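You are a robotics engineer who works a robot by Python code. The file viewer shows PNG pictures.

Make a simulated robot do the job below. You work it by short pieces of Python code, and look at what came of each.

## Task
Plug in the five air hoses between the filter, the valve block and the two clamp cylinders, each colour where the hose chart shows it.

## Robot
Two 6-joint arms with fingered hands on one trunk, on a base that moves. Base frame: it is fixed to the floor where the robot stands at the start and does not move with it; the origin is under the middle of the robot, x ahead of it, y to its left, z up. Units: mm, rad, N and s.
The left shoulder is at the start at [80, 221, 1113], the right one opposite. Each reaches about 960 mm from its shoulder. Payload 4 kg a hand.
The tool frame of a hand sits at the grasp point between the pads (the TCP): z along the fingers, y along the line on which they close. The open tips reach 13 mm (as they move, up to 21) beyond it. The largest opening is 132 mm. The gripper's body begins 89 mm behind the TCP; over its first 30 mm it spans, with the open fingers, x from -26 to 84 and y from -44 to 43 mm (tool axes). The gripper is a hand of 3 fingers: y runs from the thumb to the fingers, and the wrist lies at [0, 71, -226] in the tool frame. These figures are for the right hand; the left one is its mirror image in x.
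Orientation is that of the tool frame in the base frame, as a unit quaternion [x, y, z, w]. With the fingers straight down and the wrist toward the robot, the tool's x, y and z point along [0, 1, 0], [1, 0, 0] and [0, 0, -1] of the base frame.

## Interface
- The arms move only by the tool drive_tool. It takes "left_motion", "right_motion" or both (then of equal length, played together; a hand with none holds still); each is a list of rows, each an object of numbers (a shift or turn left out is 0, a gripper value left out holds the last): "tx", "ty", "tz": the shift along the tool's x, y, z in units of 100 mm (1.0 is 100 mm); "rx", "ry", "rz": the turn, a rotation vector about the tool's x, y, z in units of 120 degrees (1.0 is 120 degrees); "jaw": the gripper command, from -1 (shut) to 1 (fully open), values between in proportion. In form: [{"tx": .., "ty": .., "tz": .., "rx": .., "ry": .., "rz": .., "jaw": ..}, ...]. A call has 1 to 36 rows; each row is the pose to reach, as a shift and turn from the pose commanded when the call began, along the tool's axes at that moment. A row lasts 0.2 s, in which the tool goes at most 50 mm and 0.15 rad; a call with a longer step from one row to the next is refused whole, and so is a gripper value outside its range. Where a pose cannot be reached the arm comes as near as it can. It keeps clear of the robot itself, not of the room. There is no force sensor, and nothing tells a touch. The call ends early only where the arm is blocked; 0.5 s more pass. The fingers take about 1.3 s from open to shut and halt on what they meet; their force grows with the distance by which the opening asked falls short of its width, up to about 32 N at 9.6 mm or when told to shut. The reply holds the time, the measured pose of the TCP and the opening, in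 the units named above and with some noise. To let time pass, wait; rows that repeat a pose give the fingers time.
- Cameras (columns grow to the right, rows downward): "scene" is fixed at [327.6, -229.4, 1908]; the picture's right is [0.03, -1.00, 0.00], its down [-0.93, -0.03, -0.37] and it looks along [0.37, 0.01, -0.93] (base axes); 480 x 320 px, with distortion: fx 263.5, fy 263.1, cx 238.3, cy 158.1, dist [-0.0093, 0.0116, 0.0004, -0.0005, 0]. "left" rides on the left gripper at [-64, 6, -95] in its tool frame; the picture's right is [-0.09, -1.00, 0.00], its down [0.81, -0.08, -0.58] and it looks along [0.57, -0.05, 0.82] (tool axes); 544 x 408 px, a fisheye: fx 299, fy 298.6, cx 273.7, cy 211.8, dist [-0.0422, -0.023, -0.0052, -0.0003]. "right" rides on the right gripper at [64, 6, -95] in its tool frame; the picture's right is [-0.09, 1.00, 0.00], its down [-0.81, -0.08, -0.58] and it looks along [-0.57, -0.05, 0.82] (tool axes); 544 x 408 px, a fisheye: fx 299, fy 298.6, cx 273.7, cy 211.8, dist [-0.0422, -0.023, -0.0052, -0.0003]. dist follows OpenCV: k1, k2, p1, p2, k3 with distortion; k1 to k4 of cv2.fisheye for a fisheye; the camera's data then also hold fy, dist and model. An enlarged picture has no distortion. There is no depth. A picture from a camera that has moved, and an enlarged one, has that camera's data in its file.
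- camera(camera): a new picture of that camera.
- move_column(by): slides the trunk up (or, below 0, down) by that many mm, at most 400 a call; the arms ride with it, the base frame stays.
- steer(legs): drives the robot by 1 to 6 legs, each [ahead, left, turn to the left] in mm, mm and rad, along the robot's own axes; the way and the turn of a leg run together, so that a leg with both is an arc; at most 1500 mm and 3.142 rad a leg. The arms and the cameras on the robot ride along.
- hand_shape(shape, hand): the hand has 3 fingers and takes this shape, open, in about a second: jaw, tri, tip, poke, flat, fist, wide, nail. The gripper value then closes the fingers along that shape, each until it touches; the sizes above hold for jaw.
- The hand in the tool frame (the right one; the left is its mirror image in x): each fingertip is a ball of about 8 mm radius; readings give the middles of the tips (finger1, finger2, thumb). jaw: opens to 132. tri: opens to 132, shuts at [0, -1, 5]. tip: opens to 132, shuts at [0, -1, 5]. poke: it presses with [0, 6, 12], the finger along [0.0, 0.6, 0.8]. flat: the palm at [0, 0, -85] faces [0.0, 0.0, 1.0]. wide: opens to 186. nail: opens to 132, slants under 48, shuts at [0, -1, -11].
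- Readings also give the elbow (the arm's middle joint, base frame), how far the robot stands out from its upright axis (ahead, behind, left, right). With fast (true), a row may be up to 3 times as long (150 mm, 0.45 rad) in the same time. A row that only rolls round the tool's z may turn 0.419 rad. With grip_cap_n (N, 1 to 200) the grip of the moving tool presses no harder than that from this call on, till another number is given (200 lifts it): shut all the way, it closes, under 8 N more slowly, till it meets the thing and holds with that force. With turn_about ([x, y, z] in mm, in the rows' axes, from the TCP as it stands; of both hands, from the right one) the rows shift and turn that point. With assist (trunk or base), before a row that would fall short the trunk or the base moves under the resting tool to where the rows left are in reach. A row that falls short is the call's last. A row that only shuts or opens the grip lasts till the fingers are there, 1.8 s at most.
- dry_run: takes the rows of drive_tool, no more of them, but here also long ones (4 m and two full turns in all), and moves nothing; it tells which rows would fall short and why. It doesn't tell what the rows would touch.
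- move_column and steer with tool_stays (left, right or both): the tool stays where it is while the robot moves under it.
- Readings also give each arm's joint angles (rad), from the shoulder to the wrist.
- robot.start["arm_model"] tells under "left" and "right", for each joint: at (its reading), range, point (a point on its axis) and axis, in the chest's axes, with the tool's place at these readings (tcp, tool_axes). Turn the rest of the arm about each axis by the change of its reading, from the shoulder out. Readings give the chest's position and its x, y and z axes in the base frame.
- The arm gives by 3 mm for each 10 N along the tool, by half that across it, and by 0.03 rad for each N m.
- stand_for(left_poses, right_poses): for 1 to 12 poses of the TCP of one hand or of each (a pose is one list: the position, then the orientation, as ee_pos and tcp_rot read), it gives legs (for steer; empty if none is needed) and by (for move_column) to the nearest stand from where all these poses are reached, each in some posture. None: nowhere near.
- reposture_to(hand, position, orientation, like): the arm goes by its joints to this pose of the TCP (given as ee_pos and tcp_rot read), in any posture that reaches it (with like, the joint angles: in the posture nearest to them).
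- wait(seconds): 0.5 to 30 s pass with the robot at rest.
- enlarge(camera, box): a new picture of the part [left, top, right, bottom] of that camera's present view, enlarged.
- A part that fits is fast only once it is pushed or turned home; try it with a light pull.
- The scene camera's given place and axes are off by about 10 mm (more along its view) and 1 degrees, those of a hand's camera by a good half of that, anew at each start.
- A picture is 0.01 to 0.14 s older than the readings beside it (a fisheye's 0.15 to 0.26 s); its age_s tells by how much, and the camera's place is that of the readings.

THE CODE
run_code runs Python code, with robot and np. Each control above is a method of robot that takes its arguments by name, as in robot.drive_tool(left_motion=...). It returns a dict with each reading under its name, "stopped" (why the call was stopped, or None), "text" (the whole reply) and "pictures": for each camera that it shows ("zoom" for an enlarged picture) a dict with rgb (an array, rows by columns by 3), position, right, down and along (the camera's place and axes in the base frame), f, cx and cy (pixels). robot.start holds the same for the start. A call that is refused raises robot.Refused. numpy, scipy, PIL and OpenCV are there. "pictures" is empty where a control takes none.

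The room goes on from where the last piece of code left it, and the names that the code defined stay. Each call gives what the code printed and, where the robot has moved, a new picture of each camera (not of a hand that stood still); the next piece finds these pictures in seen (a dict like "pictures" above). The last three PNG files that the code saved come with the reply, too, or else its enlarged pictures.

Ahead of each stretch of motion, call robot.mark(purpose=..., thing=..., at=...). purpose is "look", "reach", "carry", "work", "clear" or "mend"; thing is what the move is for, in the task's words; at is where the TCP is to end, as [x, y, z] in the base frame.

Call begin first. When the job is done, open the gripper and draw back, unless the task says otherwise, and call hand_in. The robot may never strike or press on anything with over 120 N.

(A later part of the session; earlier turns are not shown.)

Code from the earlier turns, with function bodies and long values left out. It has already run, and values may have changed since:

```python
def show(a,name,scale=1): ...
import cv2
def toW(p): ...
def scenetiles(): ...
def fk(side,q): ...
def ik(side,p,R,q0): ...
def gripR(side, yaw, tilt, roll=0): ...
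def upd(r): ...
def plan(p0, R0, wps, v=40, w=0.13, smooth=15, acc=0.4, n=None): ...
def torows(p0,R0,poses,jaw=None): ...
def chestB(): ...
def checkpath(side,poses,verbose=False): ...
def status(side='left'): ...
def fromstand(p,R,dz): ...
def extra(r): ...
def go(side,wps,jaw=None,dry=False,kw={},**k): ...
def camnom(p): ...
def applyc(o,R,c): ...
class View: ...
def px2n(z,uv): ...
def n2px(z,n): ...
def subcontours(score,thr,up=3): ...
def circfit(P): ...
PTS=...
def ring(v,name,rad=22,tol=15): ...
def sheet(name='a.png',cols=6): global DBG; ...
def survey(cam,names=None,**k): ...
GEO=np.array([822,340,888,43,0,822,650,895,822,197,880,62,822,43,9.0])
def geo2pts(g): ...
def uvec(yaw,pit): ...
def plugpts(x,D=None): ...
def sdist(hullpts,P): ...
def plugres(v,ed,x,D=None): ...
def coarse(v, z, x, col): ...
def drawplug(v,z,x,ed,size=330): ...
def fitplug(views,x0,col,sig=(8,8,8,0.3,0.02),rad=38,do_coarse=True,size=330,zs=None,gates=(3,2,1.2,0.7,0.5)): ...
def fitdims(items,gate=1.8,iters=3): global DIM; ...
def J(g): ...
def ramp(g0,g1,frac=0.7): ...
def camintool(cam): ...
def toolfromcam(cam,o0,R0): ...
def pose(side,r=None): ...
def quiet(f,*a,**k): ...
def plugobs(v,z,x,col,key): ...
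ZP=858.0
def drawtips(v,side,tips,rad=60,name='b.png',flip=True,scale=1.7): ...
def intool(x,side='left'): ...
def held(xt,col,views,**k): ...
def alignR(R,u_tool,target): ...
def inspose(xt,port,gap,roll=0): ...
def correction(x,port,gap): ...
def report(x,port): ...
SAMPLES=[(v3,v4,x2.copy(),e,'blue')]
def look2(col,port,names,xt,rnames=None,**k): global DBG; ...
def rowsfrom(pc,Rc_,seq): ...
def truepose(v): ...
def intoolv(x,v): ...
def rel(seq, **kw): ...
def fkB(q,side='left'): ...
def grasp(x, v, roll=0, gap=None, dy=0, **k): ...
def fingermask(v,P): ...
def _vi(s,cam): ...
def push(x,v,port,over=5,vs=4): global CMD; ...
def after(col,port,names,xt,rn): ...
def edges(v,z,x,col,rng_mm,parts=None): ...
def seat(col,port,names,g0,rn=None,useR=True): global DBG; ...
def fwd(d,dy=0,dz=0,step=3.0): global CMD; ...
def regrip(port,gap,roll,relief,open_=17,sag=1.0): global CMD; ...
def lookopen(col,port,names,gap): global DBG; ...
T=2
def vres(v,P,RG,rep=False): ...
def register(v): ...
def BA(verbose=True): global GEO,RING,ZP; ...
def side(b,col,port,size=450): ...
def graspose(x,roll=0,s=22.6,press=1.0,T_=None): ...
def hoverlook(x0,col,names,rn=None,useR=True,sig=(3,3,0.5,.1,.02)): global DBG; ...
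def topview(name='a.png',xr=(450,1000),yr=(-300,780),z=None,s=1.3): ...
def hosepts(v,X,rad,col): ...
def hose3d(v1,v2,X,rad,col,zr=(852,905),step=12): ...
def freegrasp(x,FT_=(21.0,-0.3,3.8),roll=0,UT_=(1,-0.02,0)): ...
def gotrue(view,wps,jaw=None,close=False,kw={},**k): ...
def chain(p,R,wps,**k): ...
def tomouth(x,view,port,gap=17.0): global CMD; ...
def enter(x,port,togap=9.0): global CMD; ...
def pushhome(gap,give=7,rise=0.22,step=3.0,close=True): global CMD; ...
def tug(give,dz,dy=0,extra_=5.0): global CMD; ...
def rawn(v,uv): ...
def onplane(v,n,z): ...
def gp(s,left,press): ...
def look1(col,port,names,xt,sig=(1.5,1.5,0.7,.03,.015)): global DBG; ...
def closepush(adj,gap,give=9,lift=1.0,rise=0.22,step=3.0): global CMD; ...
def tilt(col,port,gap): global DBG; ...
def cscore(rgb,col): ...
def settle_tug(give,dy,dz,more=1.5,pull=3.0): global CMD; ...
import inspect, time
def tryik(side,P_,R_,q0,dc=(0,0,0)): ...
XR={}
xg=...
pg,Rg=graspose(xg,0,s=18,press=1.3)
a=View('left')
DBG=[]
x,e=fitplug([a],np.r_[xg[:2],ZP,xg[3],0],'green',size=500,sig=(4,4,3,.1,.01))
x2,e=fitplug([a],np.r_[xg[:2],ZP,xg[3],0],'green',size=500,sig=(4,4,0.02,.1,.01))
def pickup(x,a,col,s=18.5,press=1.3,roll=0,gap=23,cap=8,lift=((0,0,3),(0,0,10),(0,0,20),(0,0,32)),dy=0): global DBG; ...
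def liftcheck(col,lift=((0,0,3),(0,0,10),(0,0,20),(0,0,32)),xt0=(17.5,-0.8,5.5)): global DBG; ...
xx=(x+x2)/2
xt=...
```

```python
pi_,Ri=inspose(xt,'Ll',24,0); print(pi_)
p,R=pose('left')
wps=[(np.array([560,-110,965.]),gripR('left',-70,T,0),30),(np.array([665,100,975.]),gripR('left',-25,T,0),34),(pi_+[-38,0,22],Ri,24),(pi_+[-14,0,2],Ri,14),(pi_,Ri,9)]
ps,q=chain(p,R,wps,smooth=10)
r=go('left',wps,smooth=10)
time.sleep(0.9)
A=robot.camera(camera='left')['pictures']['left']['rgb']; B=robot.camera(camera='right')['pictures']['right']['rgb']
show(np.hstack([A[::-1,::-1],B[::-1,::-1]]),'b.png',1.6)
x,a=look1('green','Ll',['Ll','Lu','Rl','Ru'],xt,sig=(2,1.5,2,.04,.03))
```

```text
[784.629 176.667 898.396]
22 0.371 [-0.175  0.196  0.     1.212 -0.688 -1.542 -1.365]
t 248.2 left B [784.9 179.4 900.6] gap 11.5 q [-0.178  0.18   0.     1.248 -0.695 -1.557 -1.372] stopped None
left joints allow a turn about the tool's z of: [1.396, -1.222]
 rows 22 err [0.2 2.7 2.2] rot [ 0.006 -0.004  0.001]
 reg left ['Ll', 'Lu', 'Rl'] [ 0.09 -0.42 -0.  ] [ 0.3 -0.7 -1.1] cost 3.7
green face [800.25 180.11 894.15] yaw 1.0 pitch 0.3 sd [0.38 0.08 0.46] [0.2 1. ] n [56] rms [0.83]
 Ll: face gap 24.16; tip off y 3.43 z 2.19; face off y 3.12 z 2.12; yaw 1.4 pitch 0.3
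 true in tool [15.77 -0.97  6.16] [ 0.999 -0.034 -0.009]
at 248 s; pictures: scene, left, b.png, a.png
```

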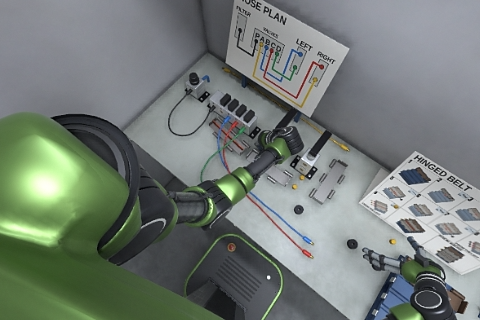

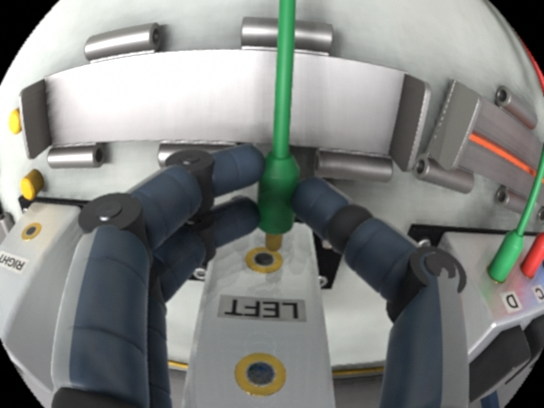

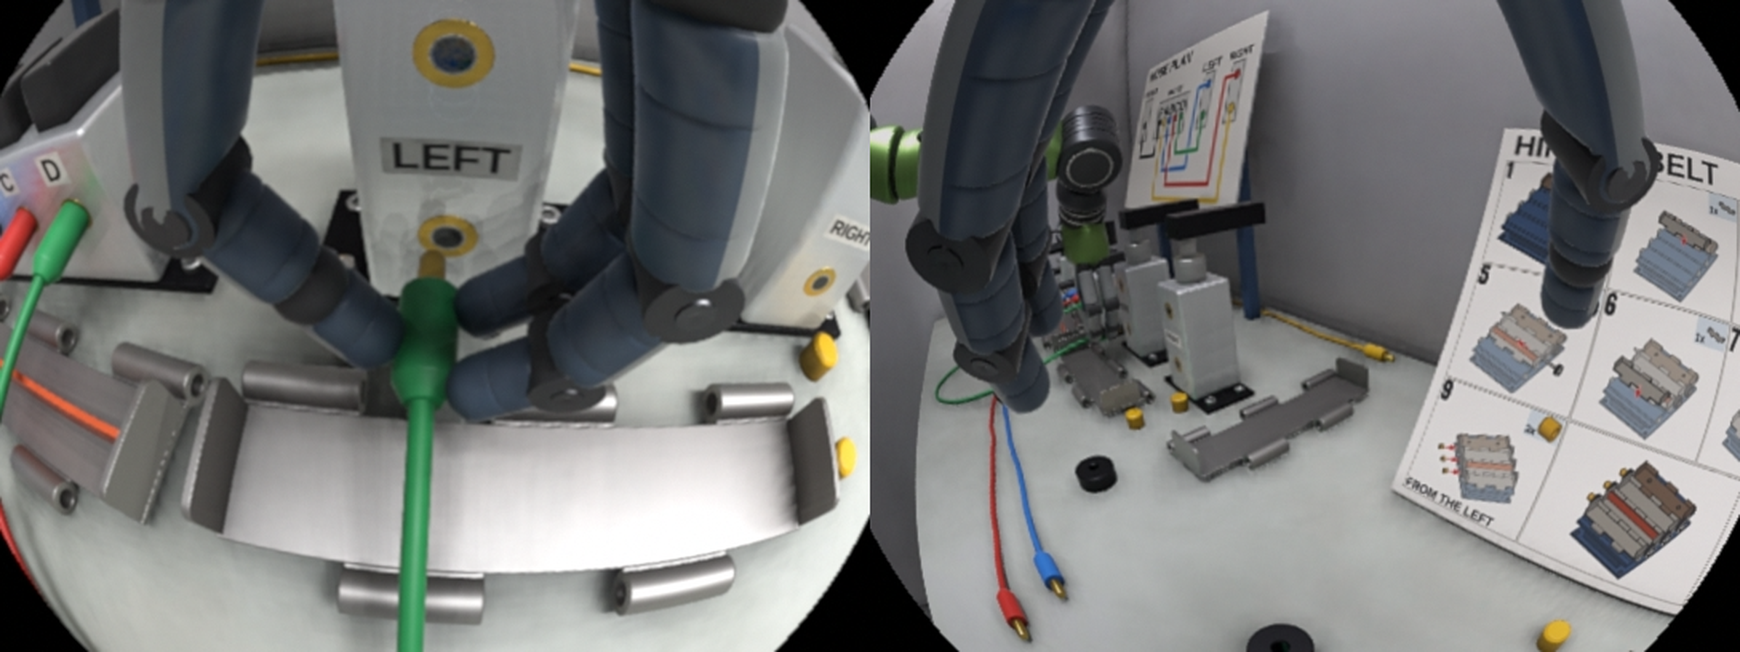

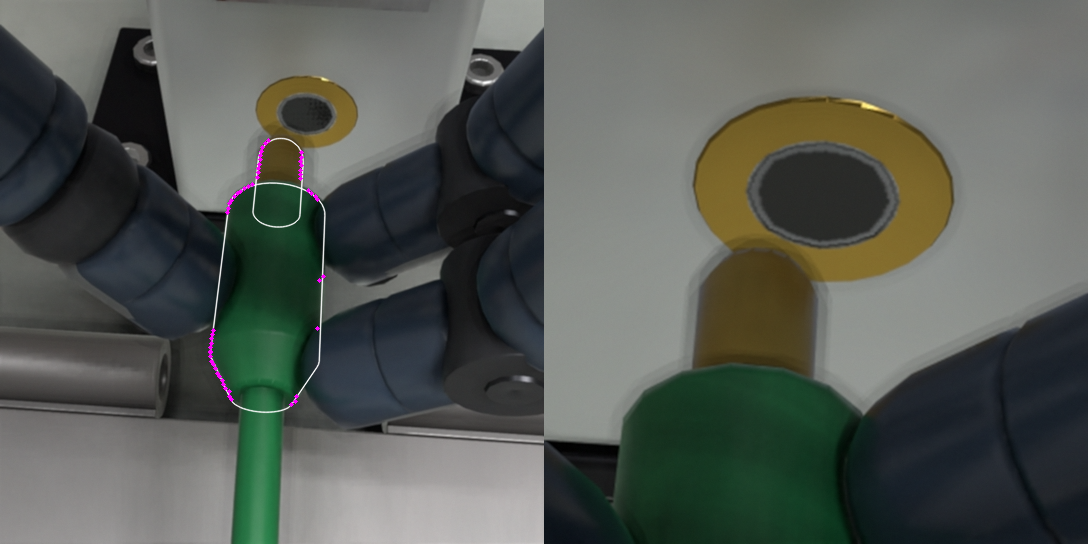

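```python
b=survey('right',['Ll','Lu','Rl','Ru'],tol=10); 
try: register(b)
except Exception as ex: print(ex)
z=b.zoom(x[:3]+[14,0,8],25); d=z['rgb'].copy()
cs=[x[:3]+uvec(x[3],x[4])*13.5+[0,4*np.cos(t),4*np.sin(t)] for t in np.linspace(0,6.28,24)]+[PTS['Ll']+[0,9*np.cos(t),9*np.sin(t)] for t in np.linspace(0,6.28,24)]
for u in n2px(z,b.nrm(np.array(cs))): cv2.circle(d,(int(u[0]),int(u[1])),1,(255,0,255),-1)
show(np.hstack([z['rgb'][::-1,::-1],d[::-1,::-1]]),'b.png',1.5)
```

```text
right Ll [824.4 175.8 892.5] r 8.30 cov 0.83
right Lu [824.4 176.2 952.1] r 8.35 cov 0.89
right Rl [823.5  26.1 892.3] r 8.72 cov 1.00
right Ru [823.5  26.3 952.2] r 8.74 cov 1.00
 reg right ['Ll', 'Lu', 'Rl', 'Ru'] [-0.15 -0.03 -0.21] [0.1 0.4 0.2] cost 0.9
at 248 s; pictures: b.png
```

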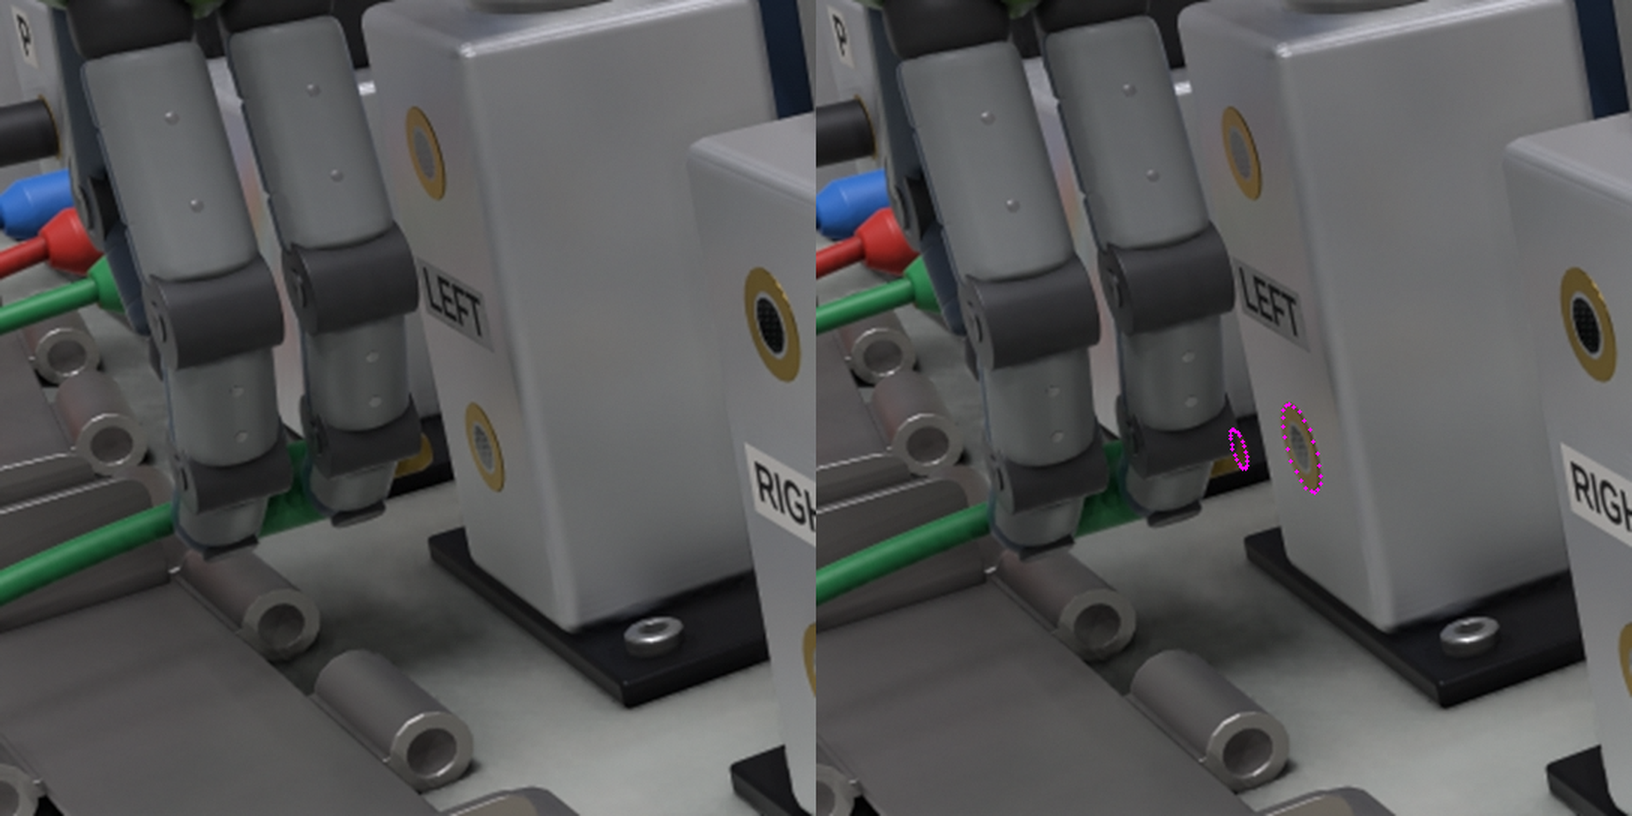

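```python
NM=['Ll','Lu','Rl','Ru']
x=look2('green','Ll',NM,intoolv(x,a),rnames=NM,do_coarse=False,sig=(2,2,2,.04,.03)); a=SAMPLES[-1][0]; print(intoolv(x,a))
robot.mark(purpose='work',thing='green hose plug into the lower port of LEFT',at=list(map(float,toW([802,177,897]))))
xt=tomouth(x,a,'Ll',17.0)
time.sleep(0.4)
x=look2('green','Ll',NM,xt,rnames=NM,do_coarse=False,sig=(2,2,2,.04,.03)); a=SAMPLES[-1][0]; print(intoolv(x,a))
z=a.zoom(PTS['Ll']-[8,0,0],18); b=SAMPLES[-1][1]; z2=b.zoom(PTS['Ll']-[8,0,-4],14)
show(np.hstack([z['rgb'][::-1,::-1],z2['rgb'][::-1,::-1]]),'b.png')
```

```text
reg left ['Ll', 'Lu', 'Rl'] [ 0.09 -0.41  0.01] [ 0.4 -0.7 -1.1] cost 3.7
 reg right ['Ll', 'Lu', 'Rl', 'Ru'] [-0.17 -0.03 -0.23] [0.1 0.4 0.2] cost 1.1
green face [800.38 180.14 894.04] yaw 1.0 pitch -0.0 sd [0.16 0.07 0.2 ] [0.2 0.5] n [53, 22] rms [0.92, 1.05]
 Ll: face gap 24.03; tip off y 3.45 z 2.01; face off y 3.15 z 2.01; yaw 1.3 pitch -0.0
 in tool [15.522 -0.974  6.533] [ 0.999 -0.034 -0.003]
(array([15.892, -0.997,  6.263]), array([ 0.999, -0.033, -0.003]))
t 249.1 left B [791.6 177.  897.6] gap 11.5 q [-0.18   0.197  0.     1.22  -0.695 -1.532 -1.379] stopped None
left joints allow a turn about the tool's z of: [1.396, -4.538]
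 reg left ['Ll', 'Lu', 'Rl'] [-0.16 -1.09 -1.41] [-0.   0.  -2.2] cost 7.0
 reg right ['Ll', 'Lu', 'Rl', 'Ru'] [-0.04 -0.08 -0.25] [0.1 0.6 0.3] cost 0.9
green face [805.75 177.01 892.07] yaw -0.4 pitch 0.4 sd [0.15 0.06 0.18] [0.2 0.4] n [65, 22] rms [0.89, 0.68]
 Ll: face gap 18.64; tip off y 0.03 z 0.14; face off y 0.05 z 0.04; yaw -0.1 pitch 0.4
 in tool [14.14  -0.611  5.436] [ 0.999 -0.033 -0.011]
(array([15.824, -0.907,  5.966]), array([ 0.999, -0.031, -0.011]))
at 249 s; pictures: scene, left, a.png, b.png
```

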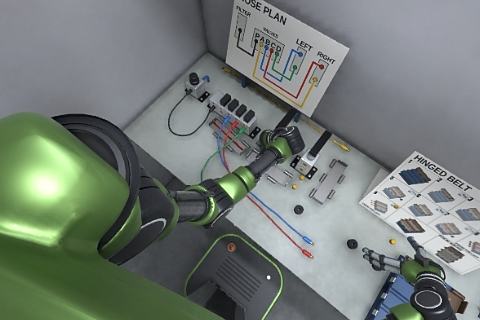

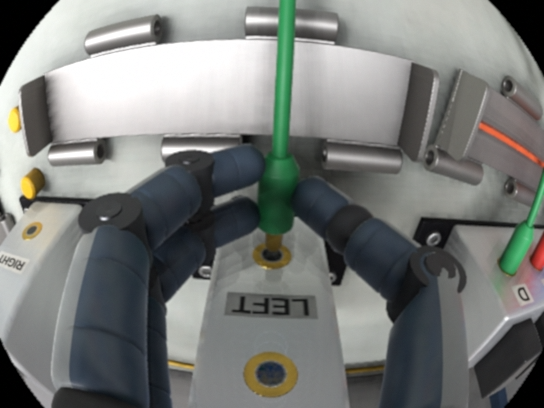

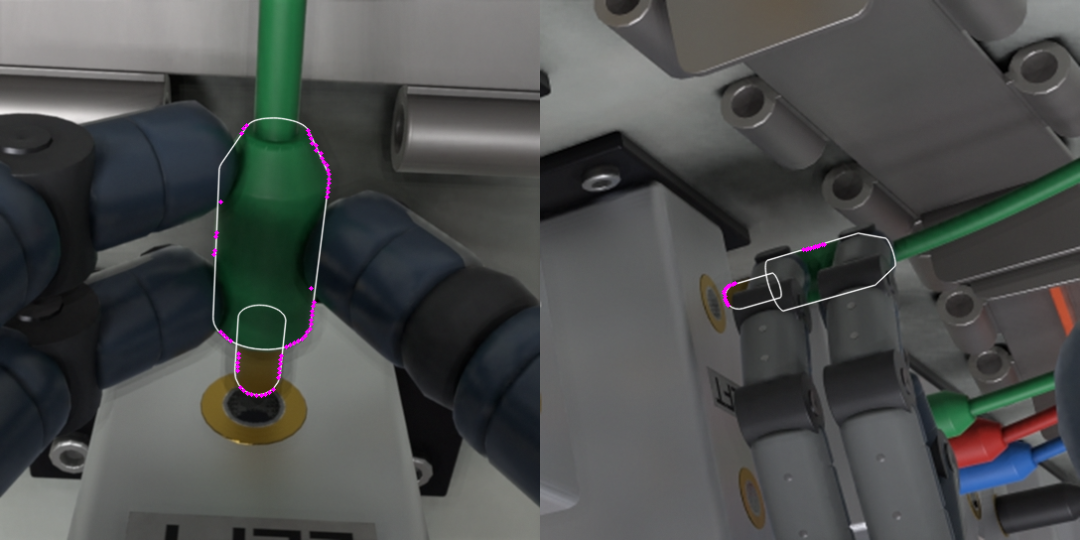

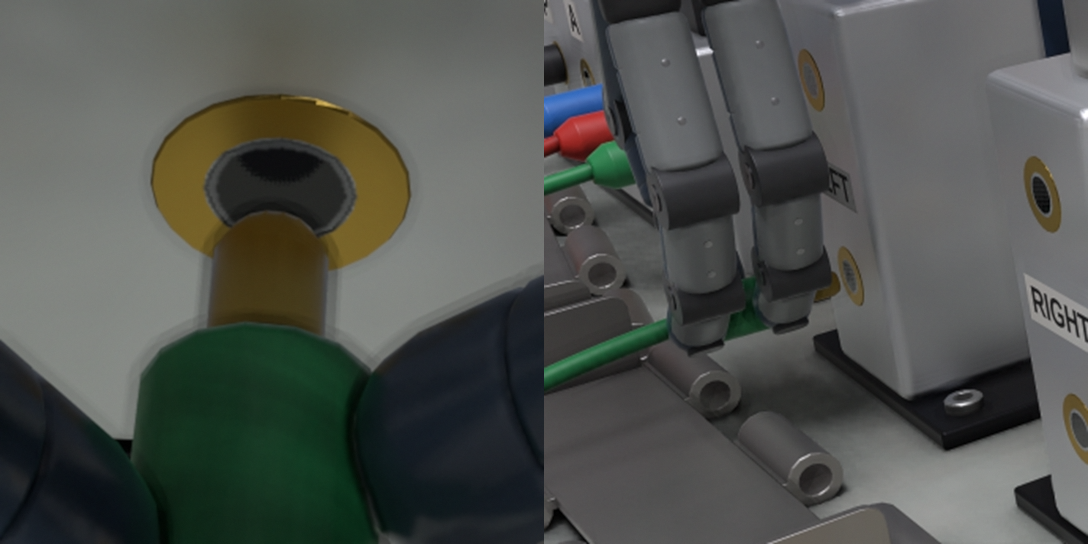

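```python
CMD=truepose(a)[0]
enter(x,'Ll',togap=4.5)
g=seat('green','Ll',NM,7,rn=NM)
```

```text
t 250.5 left B [802.4 177.3 898. ] gap 11.4 q [-0.175  0.239  0.     1.159 -0.695 -1.518 -1.374] stopped None
left joints allow a turn about the tool's z of: [1.396, -4.538]
 moved [10.77  0.32  0.44] [[-12.2, 13.0, 4.9], [12.0, 12.6, 5.1], [-0.3, -14.2, 2.3]]
 Ll gap by rim 7.50 hand [801.6 176.2 897.4] give [2.4 0.4 0.5] face in tool x 15.2 chest [ 274.6  -47.4 1576.2]
at 251 s; pictures: scene, left, b.png
```

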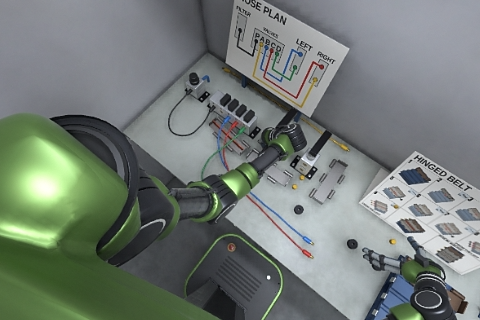

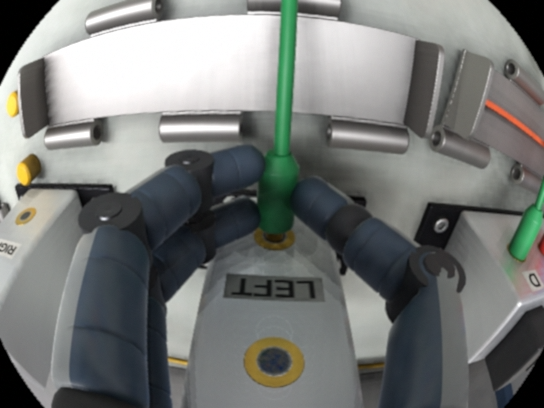

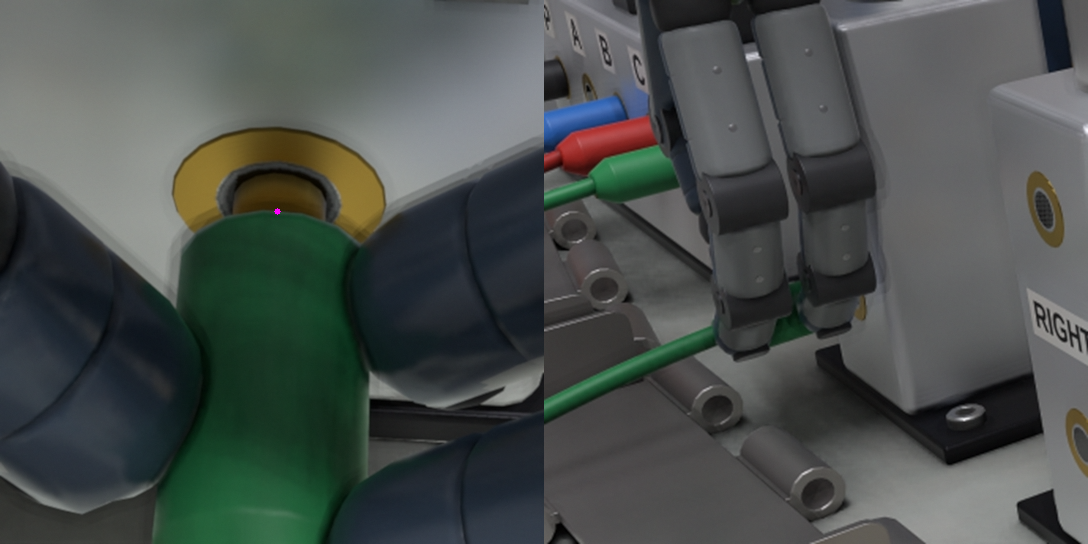

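```python
regrip('Ll',9.7,0,2.4,sag=0.5)
xo,ao=lookopen('green','Ll',NM,7.2)
```

```text
t 251.6 left B [794.9 178.7 895.8] gap 15.2 q [-0.175  0.169  0.     1.244 -0.703 -1.468 -1.395] stopped None
left joints allow a turn about the tool's z of: [1.396, -4.712]
[[-11.7, 14.9, 6.0], [12.1, 16.1, 5.9], [-0.2, -15.5, 4.1]]
 reg left ['Ll', 'Lu', 'Rl'] [-0.49  0.65  1.53] [ 0.2  1.9 -1.9] cost 4.7
green face [818.09 176.62 891.79] yaw -0.6 pitch 2.2 sd [0.22 0.06 0.23] [0.2 0.7] n [68] rms [0.69]
 Ll: face gap 6.29; tip off y -0.34 z 0.25; face off y -0.27 z -0.24; yaw -0.3 pitch 2.2
 in tool [21.693 -0.139  3.948] [ 0.997 -0.077 -0.001] axis at x=0 [0.    1.532 3.963] give [-4.5  0.3  0.1]
at 252 s; pictures: scene, left, a.png
```

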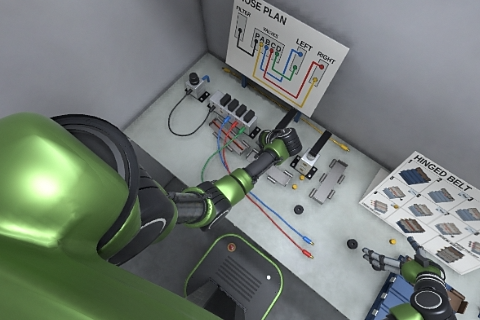

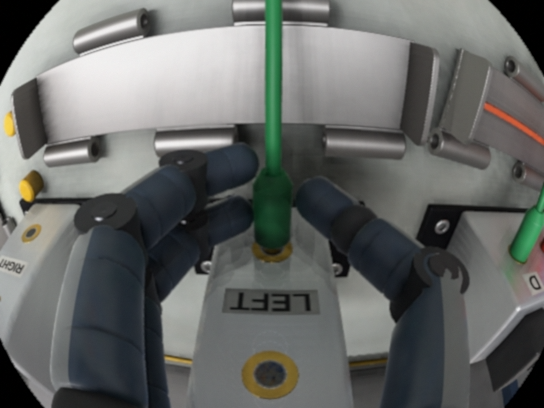

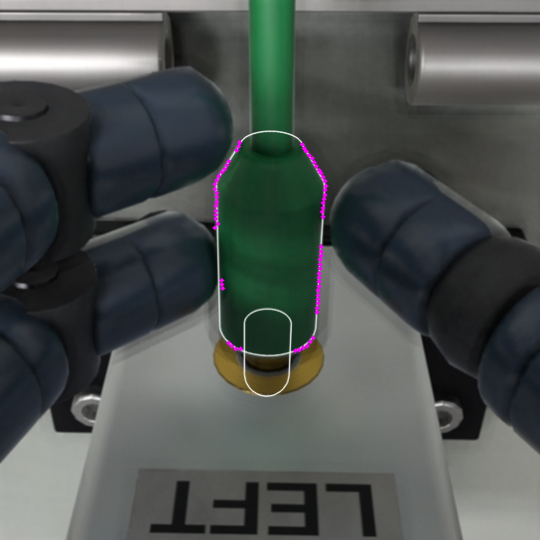

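```python
def push2(gap,slack,give=10.5,adj=(0,0,0),rise=0.2,side_=-0.05,step=3.5):
    global CMD
    g=np.array(adj,float); ax=uvec(GEO[4],0); d=slack+gap+give; n=int(np.ceil(d/step)); seq=[(g,None),(g,-1)] if np.abs(g).max()>0 else [(g,-1)]
    for i in range(n):
        s=d*(i+1)/n; load=min(give,max(0,s-slack)); seq.append((g+ax*s+[0,side_*load,rise*load],None))
    rel(seq,grip_cap_n=200); CMD=CMD+seq[-1][0]
push2(6.3,4.5,give=10)
g=seat('green','Ll',NM,3,rn=NM)
```

```text
t 253.7 left B [802.2 179.7 895.7] gap 8.5 q [-0.169  0.218  0.     1.178 -0.702 -1.468 -1.401] stopped None
left joints allow a turn about the tool's z of: [1.396, -4.712]
 moved [ 7.24  1.07 -0.1 ] [[-12.0, 11.3, 5.8], [11.9, 13.8, 5.2], [0.1, -9.9, 3.4]]
 Ll gap by rim -0.70 hand [801.4 179.5 895.6] give [11.2 -1.4  1.4] face in tool x 23.8 chest [ 270.7  -46.2 1575.6]
at 254 s; pictures: scene, left, b.png
```

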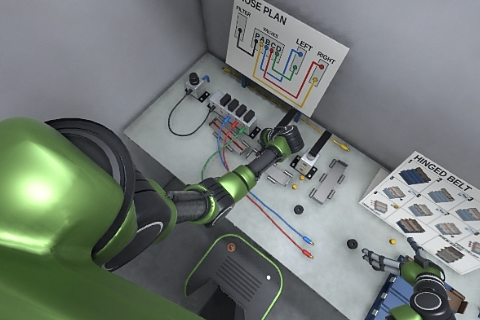

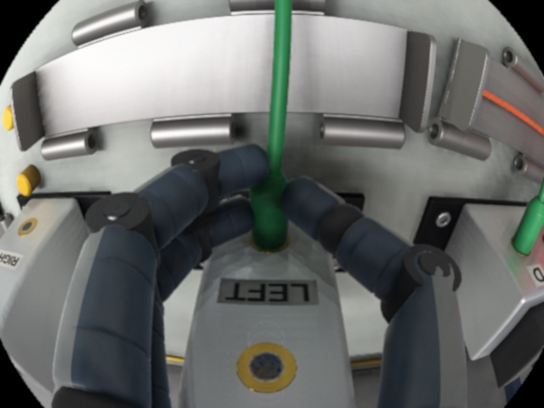

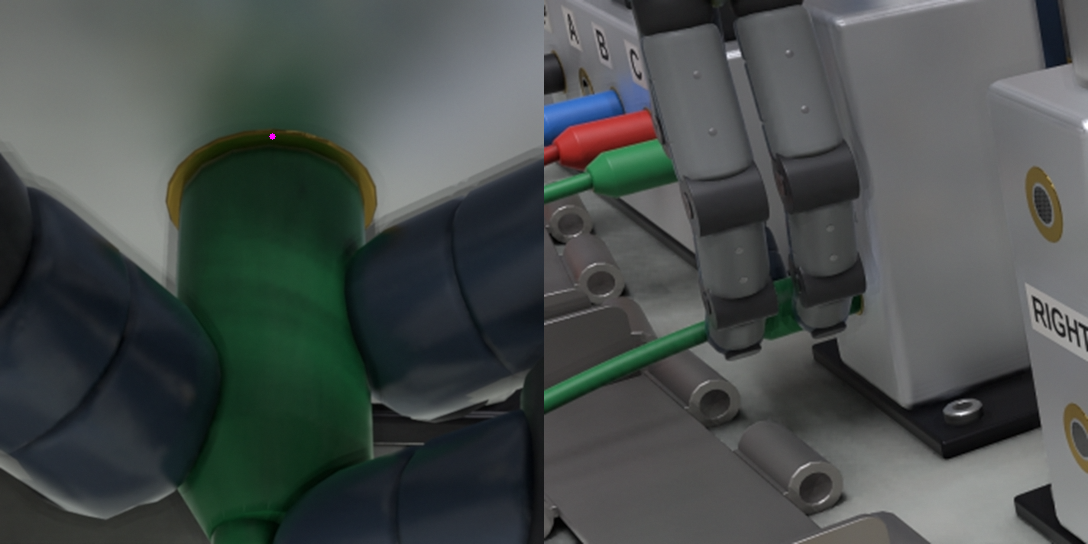

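```python
settle_tug(11.2,-1.4,1.4,more=0.8,pull=5.5)
g=seat('green','Ll',NM,3,rn=NM)
```

```text
t 255.2 left B [800.8 178.6 895.8] gap 8.5 q [-0.171  0.183  0.     1.23  -0.703 -1.464 -1.396] stopped None
left joints allow a turn about the tool's z of: [1.396, -4.712]
 moved [-1.32 -1.11  0.15] [[-12.0, 11.3, 5.8], [11.9, 13.8, 5.2], [0.1, -9.9, 3.4]]
 Ll gap by rim -0.80 hand [800.7 179.5 895.8] give [-4.7  0.1 -0.1] face in tool x 24.5 chest [ 278.   -46.8 1575.7]
at 255 s; pictures: scene, b.png
```

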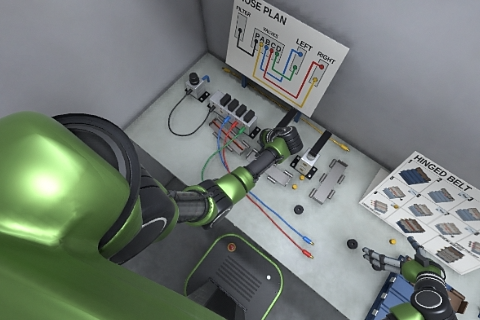

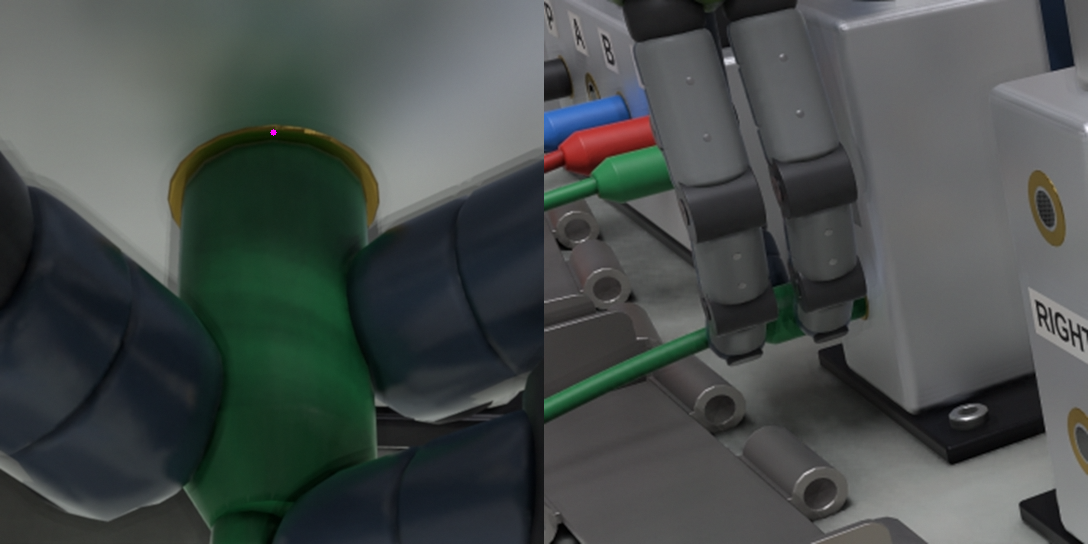

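```python
vs=View('scene'); DBG=[]
for col in ['blue','red']:
    XR[col],e=fitplug([vs],np.r_[XR[col][:2],ZP,XR[col][3],0],col,size=330,sig=(5,5,0.1,.15,.01))
pg,Rg=graspose(XR['blue'],0,s=18.5,press=1.3); print(pg)
robot.mark(purpose='clear',thing='green hose plug in LEFT',at=list(map(float,toW([785,179,930]))))
r=rel([([0,0,0],J(24))])
p,R=pose('left')
wps=[(p+[-4,0,26],R,14),(np.array([745,130,950.]),gripR('left',-12,T,0),30),(np.array([630,-105,935.]),gripR('left',-78,T,0),40),(pg+[0,0,30],Rg,20)]
ps,q=chain(p,R,wps,smooth=8,w=0.14)
robot.mark(purpose='reach',thing='free plug of the blue hose',at=list(map(float,toW(pg))))
r=go('left',wps,jaw=J(26),smooth=8,w=0.14)
time.sleep(0.8)
b=quiet(survey,'right',['Lu','Rl','Ru'],tol=10); quiet(register,b); DBG=[]
side(b,'green','Ll',size=500)
a=View('left')
x,e=fitplug([a],np.r_[XR['blue'][:2],ZP,XR['blue'][3],0],'blue',size=500,sig=(4,4,3,.1,.01)); print(intoolv(x,a))
x2,e=fitplug([a],np.r_[XR['blue'][:2],ZP,XR['blue'][3],0],'blue',size=500,sig=(4,4,0.02,.1,.01)); print(intoolv(x2,a)); sheet('a.png',cols=3)
vs=topview('b.png')
```

```text
blue face [ 614.91 -160.92  859.11] yaw -87.8 pitch 0.0 sd [0.13 0.24 0.1 ] [0.4 0.6] n [157] rms [0.17]
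red face [ 573.73 -185.71  859.11] yaw -87.7 pitch 0.0 sd [0.13 0.24 0.1 ] [0.4 0.6] n [158] rms [0.13]
[ 613.79  -142.195  865.22 ]
t 256.8 left B [797.8 180.  895.5] gap 24.0 q [-0.171  0.18   0.     1.234 -0.703 -1.464 -1.395] stopped None
left joints allow a turn about the tool's z of: [1.396, -4.712]
 moved [-3.    1.37 -0.26] [[-12.0, 20.0, 4.6], [11.4, 21.0, 5.1], [-0.4, -20.7, 4.5]]
18 0.401 [-1.037 -0.013  0.     1.46  -0.649 -1.126 -1.881]
t 260.8 left B [ 611.9 -143.7  896.7] gap 26.2 q [-1.045 -0.016  0.     1.471 -0.651 -1.136 -1.88 ] stopped None
left joints allow a turn about the tool's z of: [0.698, -1.745]
 rows 18 err [-1.9 -1.5  1.5] rot [-0.002  0.001 -0.   ]
green face [824.12 176.82 892.09] yaw -0.1 pitch 0.7 sd [0.26 0.29 0.17] [1.1 0.5] n [112] rms [0.73]
 Ll: face gap 0.27; tip off y 0.03 z 0.22; face off y -0.03 z 0.06; yaw 0.3 pitch 0.7
blue face [ 613.56 -160.33  860.39] yaw -87.9 pitch 0.7 sd [0.04 0.2  0.33] [0.1 0.5] n [138] rms [0.38]
(array([15.389, -1.093, 36.885]), array([1.   , 0.001, 0.025]))
blue face [ 613.66 -161.05  859.11] yaw -87.9 pitch 1.0 sd [0.03 0.09 0.02] [0.1 0.5] n [138] rms [0.42]
(array([16.067, -1.166, 38.186]), array([1.   , 0.002, 0.019]))
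at 261 s; pictures: scene, left, a.png, b.png
```

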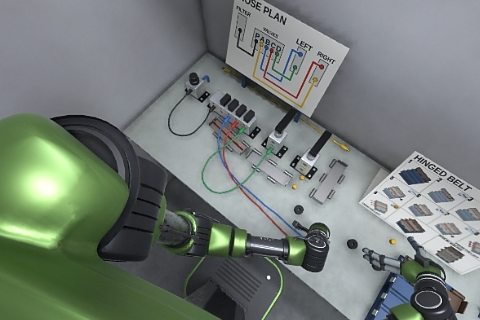

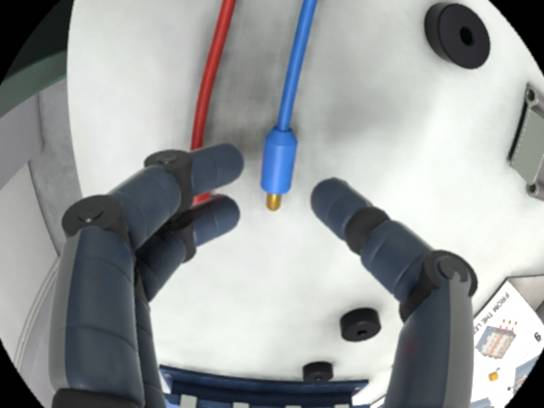

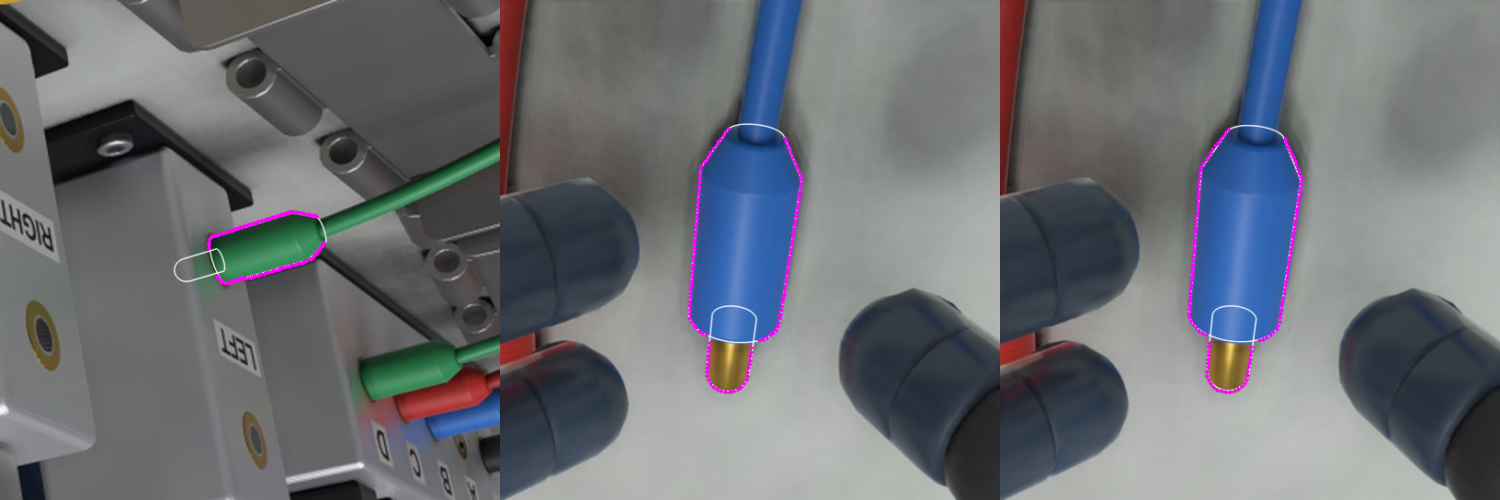

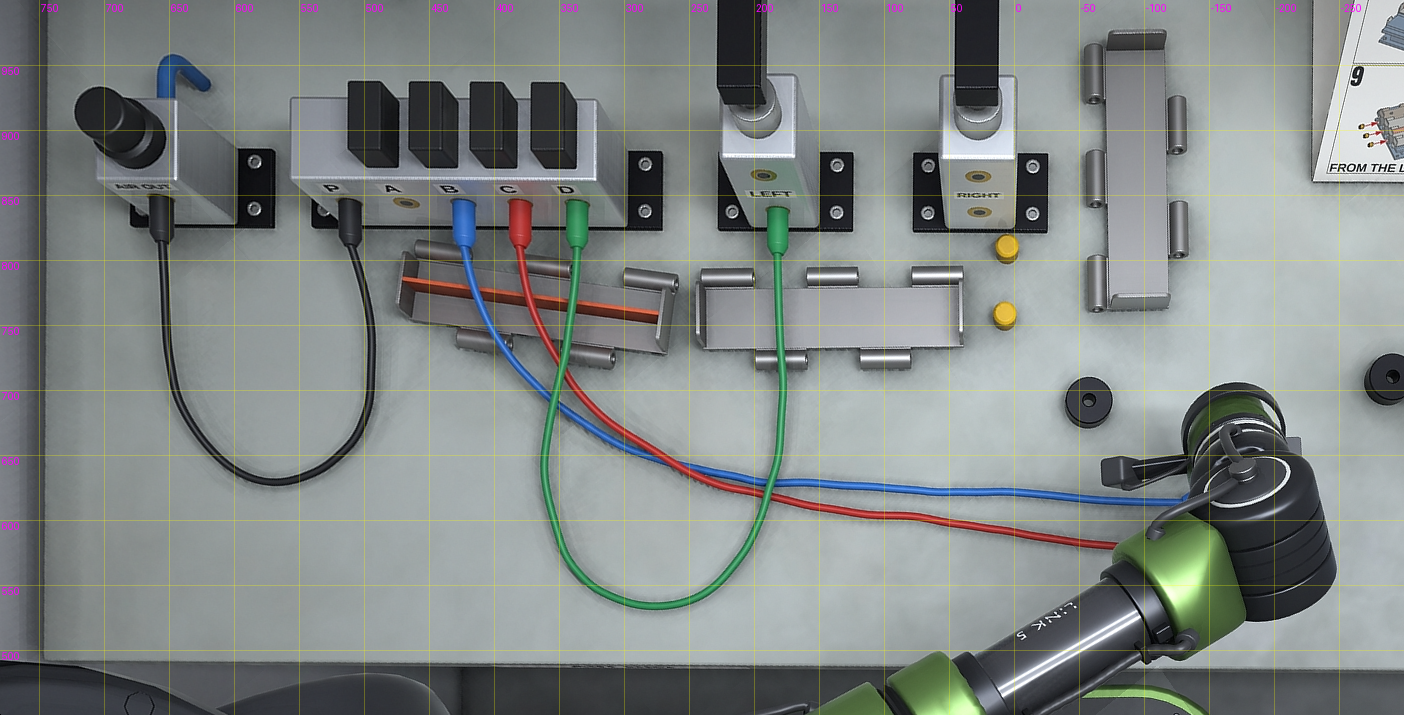

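```python
xx=(x+x2)/2; xx[2]=859.5; xx[4]=0
if pickup(xx,a,'blue',s=19.5,gap=22) is not None:
    robot.mark(purpose='carry',thing='free plug of the blue hose to the upper port of LEFT',at=list(map(float,toW([783,177,957]))))
    xt=liftcheck('blue',lift=((0,0,3),(0,0,10),(1,1,20),(3,4,32)))
```

```text
t 263.6 left B [ 614.9 -141.3  864.8] gap 10.2 q [-1.037  0.003  0.     1.354 -0.679 -1.052 -1.819] stopped None
left joints allow a turn about the tool's z of: [0.698, -5.236]
[[-12.5, 11.2, 5.3], [12.7, 13.1, 5.9], [-0.2, -13.8, 4.1]] 7
t 265.1 left B [ 617.2 -139.   896.4] gap 9.9 q [-1.026 -0.026  0.     1.484 -0.644 -1.124 -1.897] stopped None
left joints allow a turn about the tool's z of: [0.698, -1.745]
 moved [ 2.29  2.35 31.62] [[-12.5, 11.2, 5.3], [12.2, 12.9, 4.6], [-0.2, -13.8, 4.1]]
blue face [ 619.42 -158.26  891.72] yaw -83.7 pitch 2.2 sd [0.06 0.29 0.33] [0.2 0.7] n [74] rms [0.27]
 in tool [19.16 -1.49  5.42] [ 0.997 -0.074 -0.002]
at 265 s; pictures: scene, left, a.png
```

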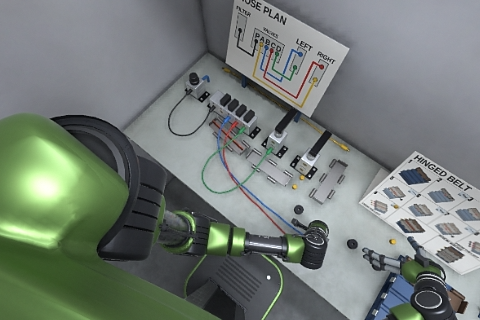

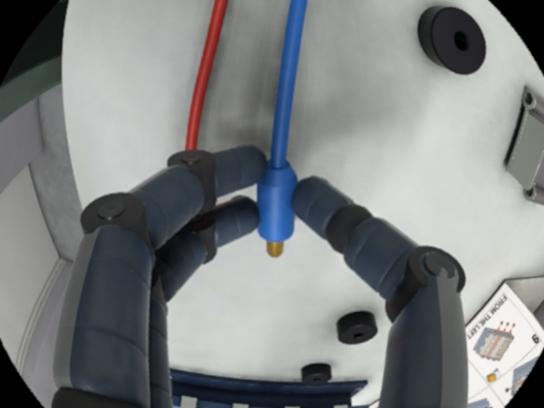

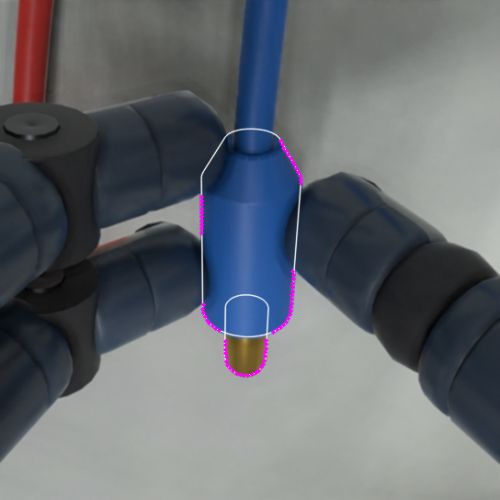

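```python
pi_,Ri=inspose(xt,'Lu',24,0); print(pi_)
p,R=pose('left')
wps=[(np.array([632,-70,935.]),gripR('left',-72,T,0),26),(np.array([680,90,962.]),gripR('left',-30,T,0),28),(pi_+[-36,-4,5],Ri,22),(pi_,Ri,10)]
ps,q=chain(p,R,wps,smooth=10)
r=go('left',wps,smooth=10)
time.sleep(0.9)
A=robot.camera(camera='left')['pictures']['left']['rgb']; B=robot.camera(camera='right')['pictures']['right']['rgb']
show(np.hstack([A[::-1,::-1],B[::-1,::-1]]),'b.png',1.6)
x=look2('blue','Lu',NM,xt,rnames=['Lu','Rl','Ru'],do_coarse=False,sig=(2,2,2,.04,.03)); a=SAMPLES[-1][0]; print(intoolv(x,a))
```

```text
[781.175 177.042 957.572]
20 0.331 [-0.174  0.139  0.     1.461 -0.695 -1.645 -1.533]
t 270.6 left B [781.4 179.1 960.4] gap 10.4 q [-0.18   0.126  0.     1.492 -0.7   -1.66  -1.539] stopped None
left joints allow a turn about the tool's z of: [1.396, -0.524]
 rows 20 err [0.3 2.  2.8] rot [ 0.004 -0.002 -0.002]
 reg left ['Lu', 'Rl', 'Ru'] [0.4  0.08 1.07] [-0.  -1.3 -1.4] cost 1.7
 reg right ['Lu', 'Rl', 'Ru'] [-0.21  0.48  0.06] [-2.2 -0.6  1.2] cost 1.2
blue face [801.3  179.67 954.41] yaw 0.8 pitch -0.6 sd [0.14 0.08 0.14] [0.2 0.4] n [54, 38] rms [0.63, 0.35]
 Lu: face gap 23.11; tip off y 2.94 z 2.17; face off y 2.68 z 2.30; yaw 1.1 pitch -0.6
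 in tool [19.742 -2.205  5.97 ] [ 0.995 -0.095  0.01 ]
(array([19.084, -1.889,  5.137]), array([ 0.996, -0.094,  0.01 ]))
at 271 s; pictures: scene, left, b.png, a.png
```

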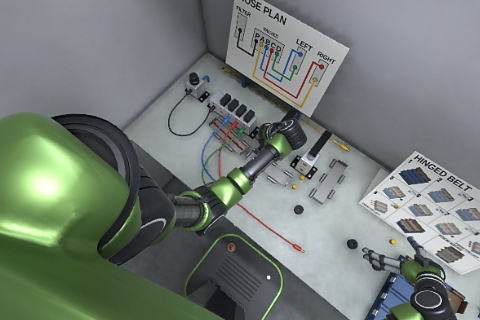

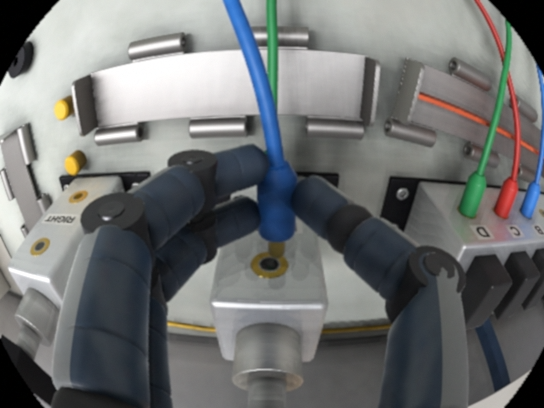

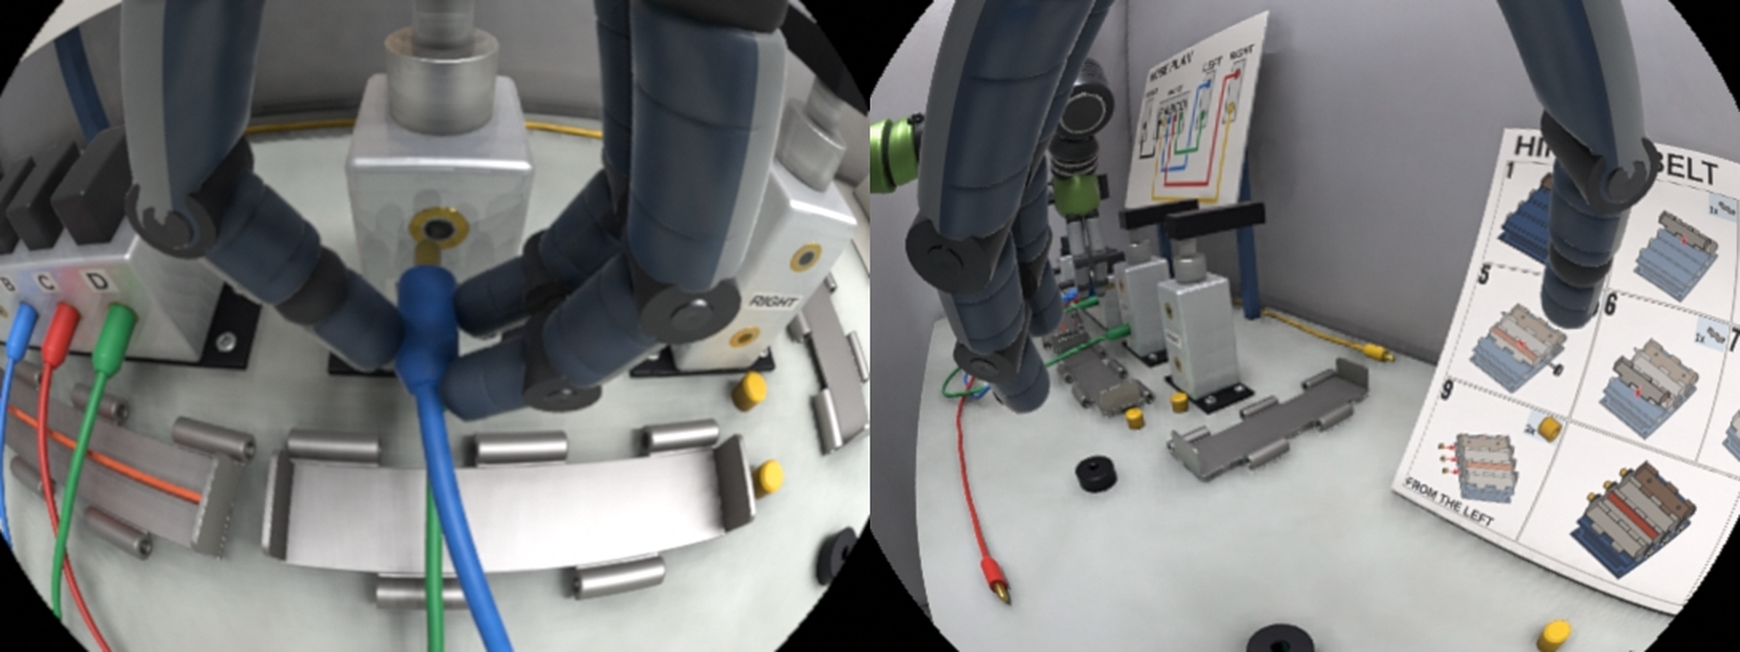

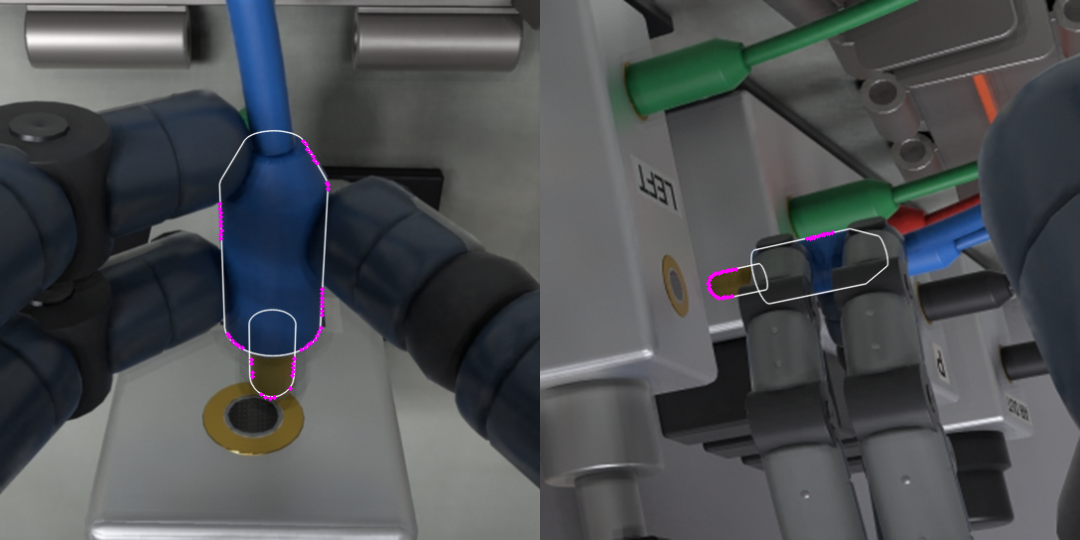

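```python
robot.mark(purpose='work',thing='blue hose plug into the upper port of LEFT',at=list(map(float,toW([802,177,957]))))
xt=tomouth(x,a,'Lu',17.0)
time.sleep(0.4)
x=look2('blue','Lu',NM,xt,rnames=['Lu','Rl','Ru'],do_coarse=False,sig=(2,2,2,.04,.03)); a=SAMPLES[-1][0]; print(intoolv(x,a))
```

```text
t 271.4 left B [787.7 177.  957.4] gap 10.4 q [-0.183  0.134  0.     1.475 -0.702 -1.635 -1.538] stopped None
left joints allow a turn about the tool's z of: [1.222, -0.698]
 reg left ['Lu', 'Rl', 'Ru'] [ 0.17 -0.89 -0.53] [ 0.3 -1.7 -1.5] cost 1.8
 reg right ['Lu', 'Rl', 'Ru'] [-0.2   0.47  0.06] [-2.1 -0.6  1.3] cost 1.2
blue face [805.88 176.98 952.59] yaw -0.2 pitch 0.6 sd [0.14 0.08 0.13] [0.2 0.4] n [57, 38] rms [0.34, 0.37]
 Lu: face gap 18.51; tip off y 0.04 z 0.61; face off y 0.02 z 0.48; yaw 0.1 pitch 0.6
 in tool [18.01  -1.79   5.039] [ 0.996 -0.094 -0.   ]
(array([19.068, -1.915,  4.936]), array([ 0.996, -0.094, -0.   ]))
at 271 s; pictures: scene, left, a.png
```

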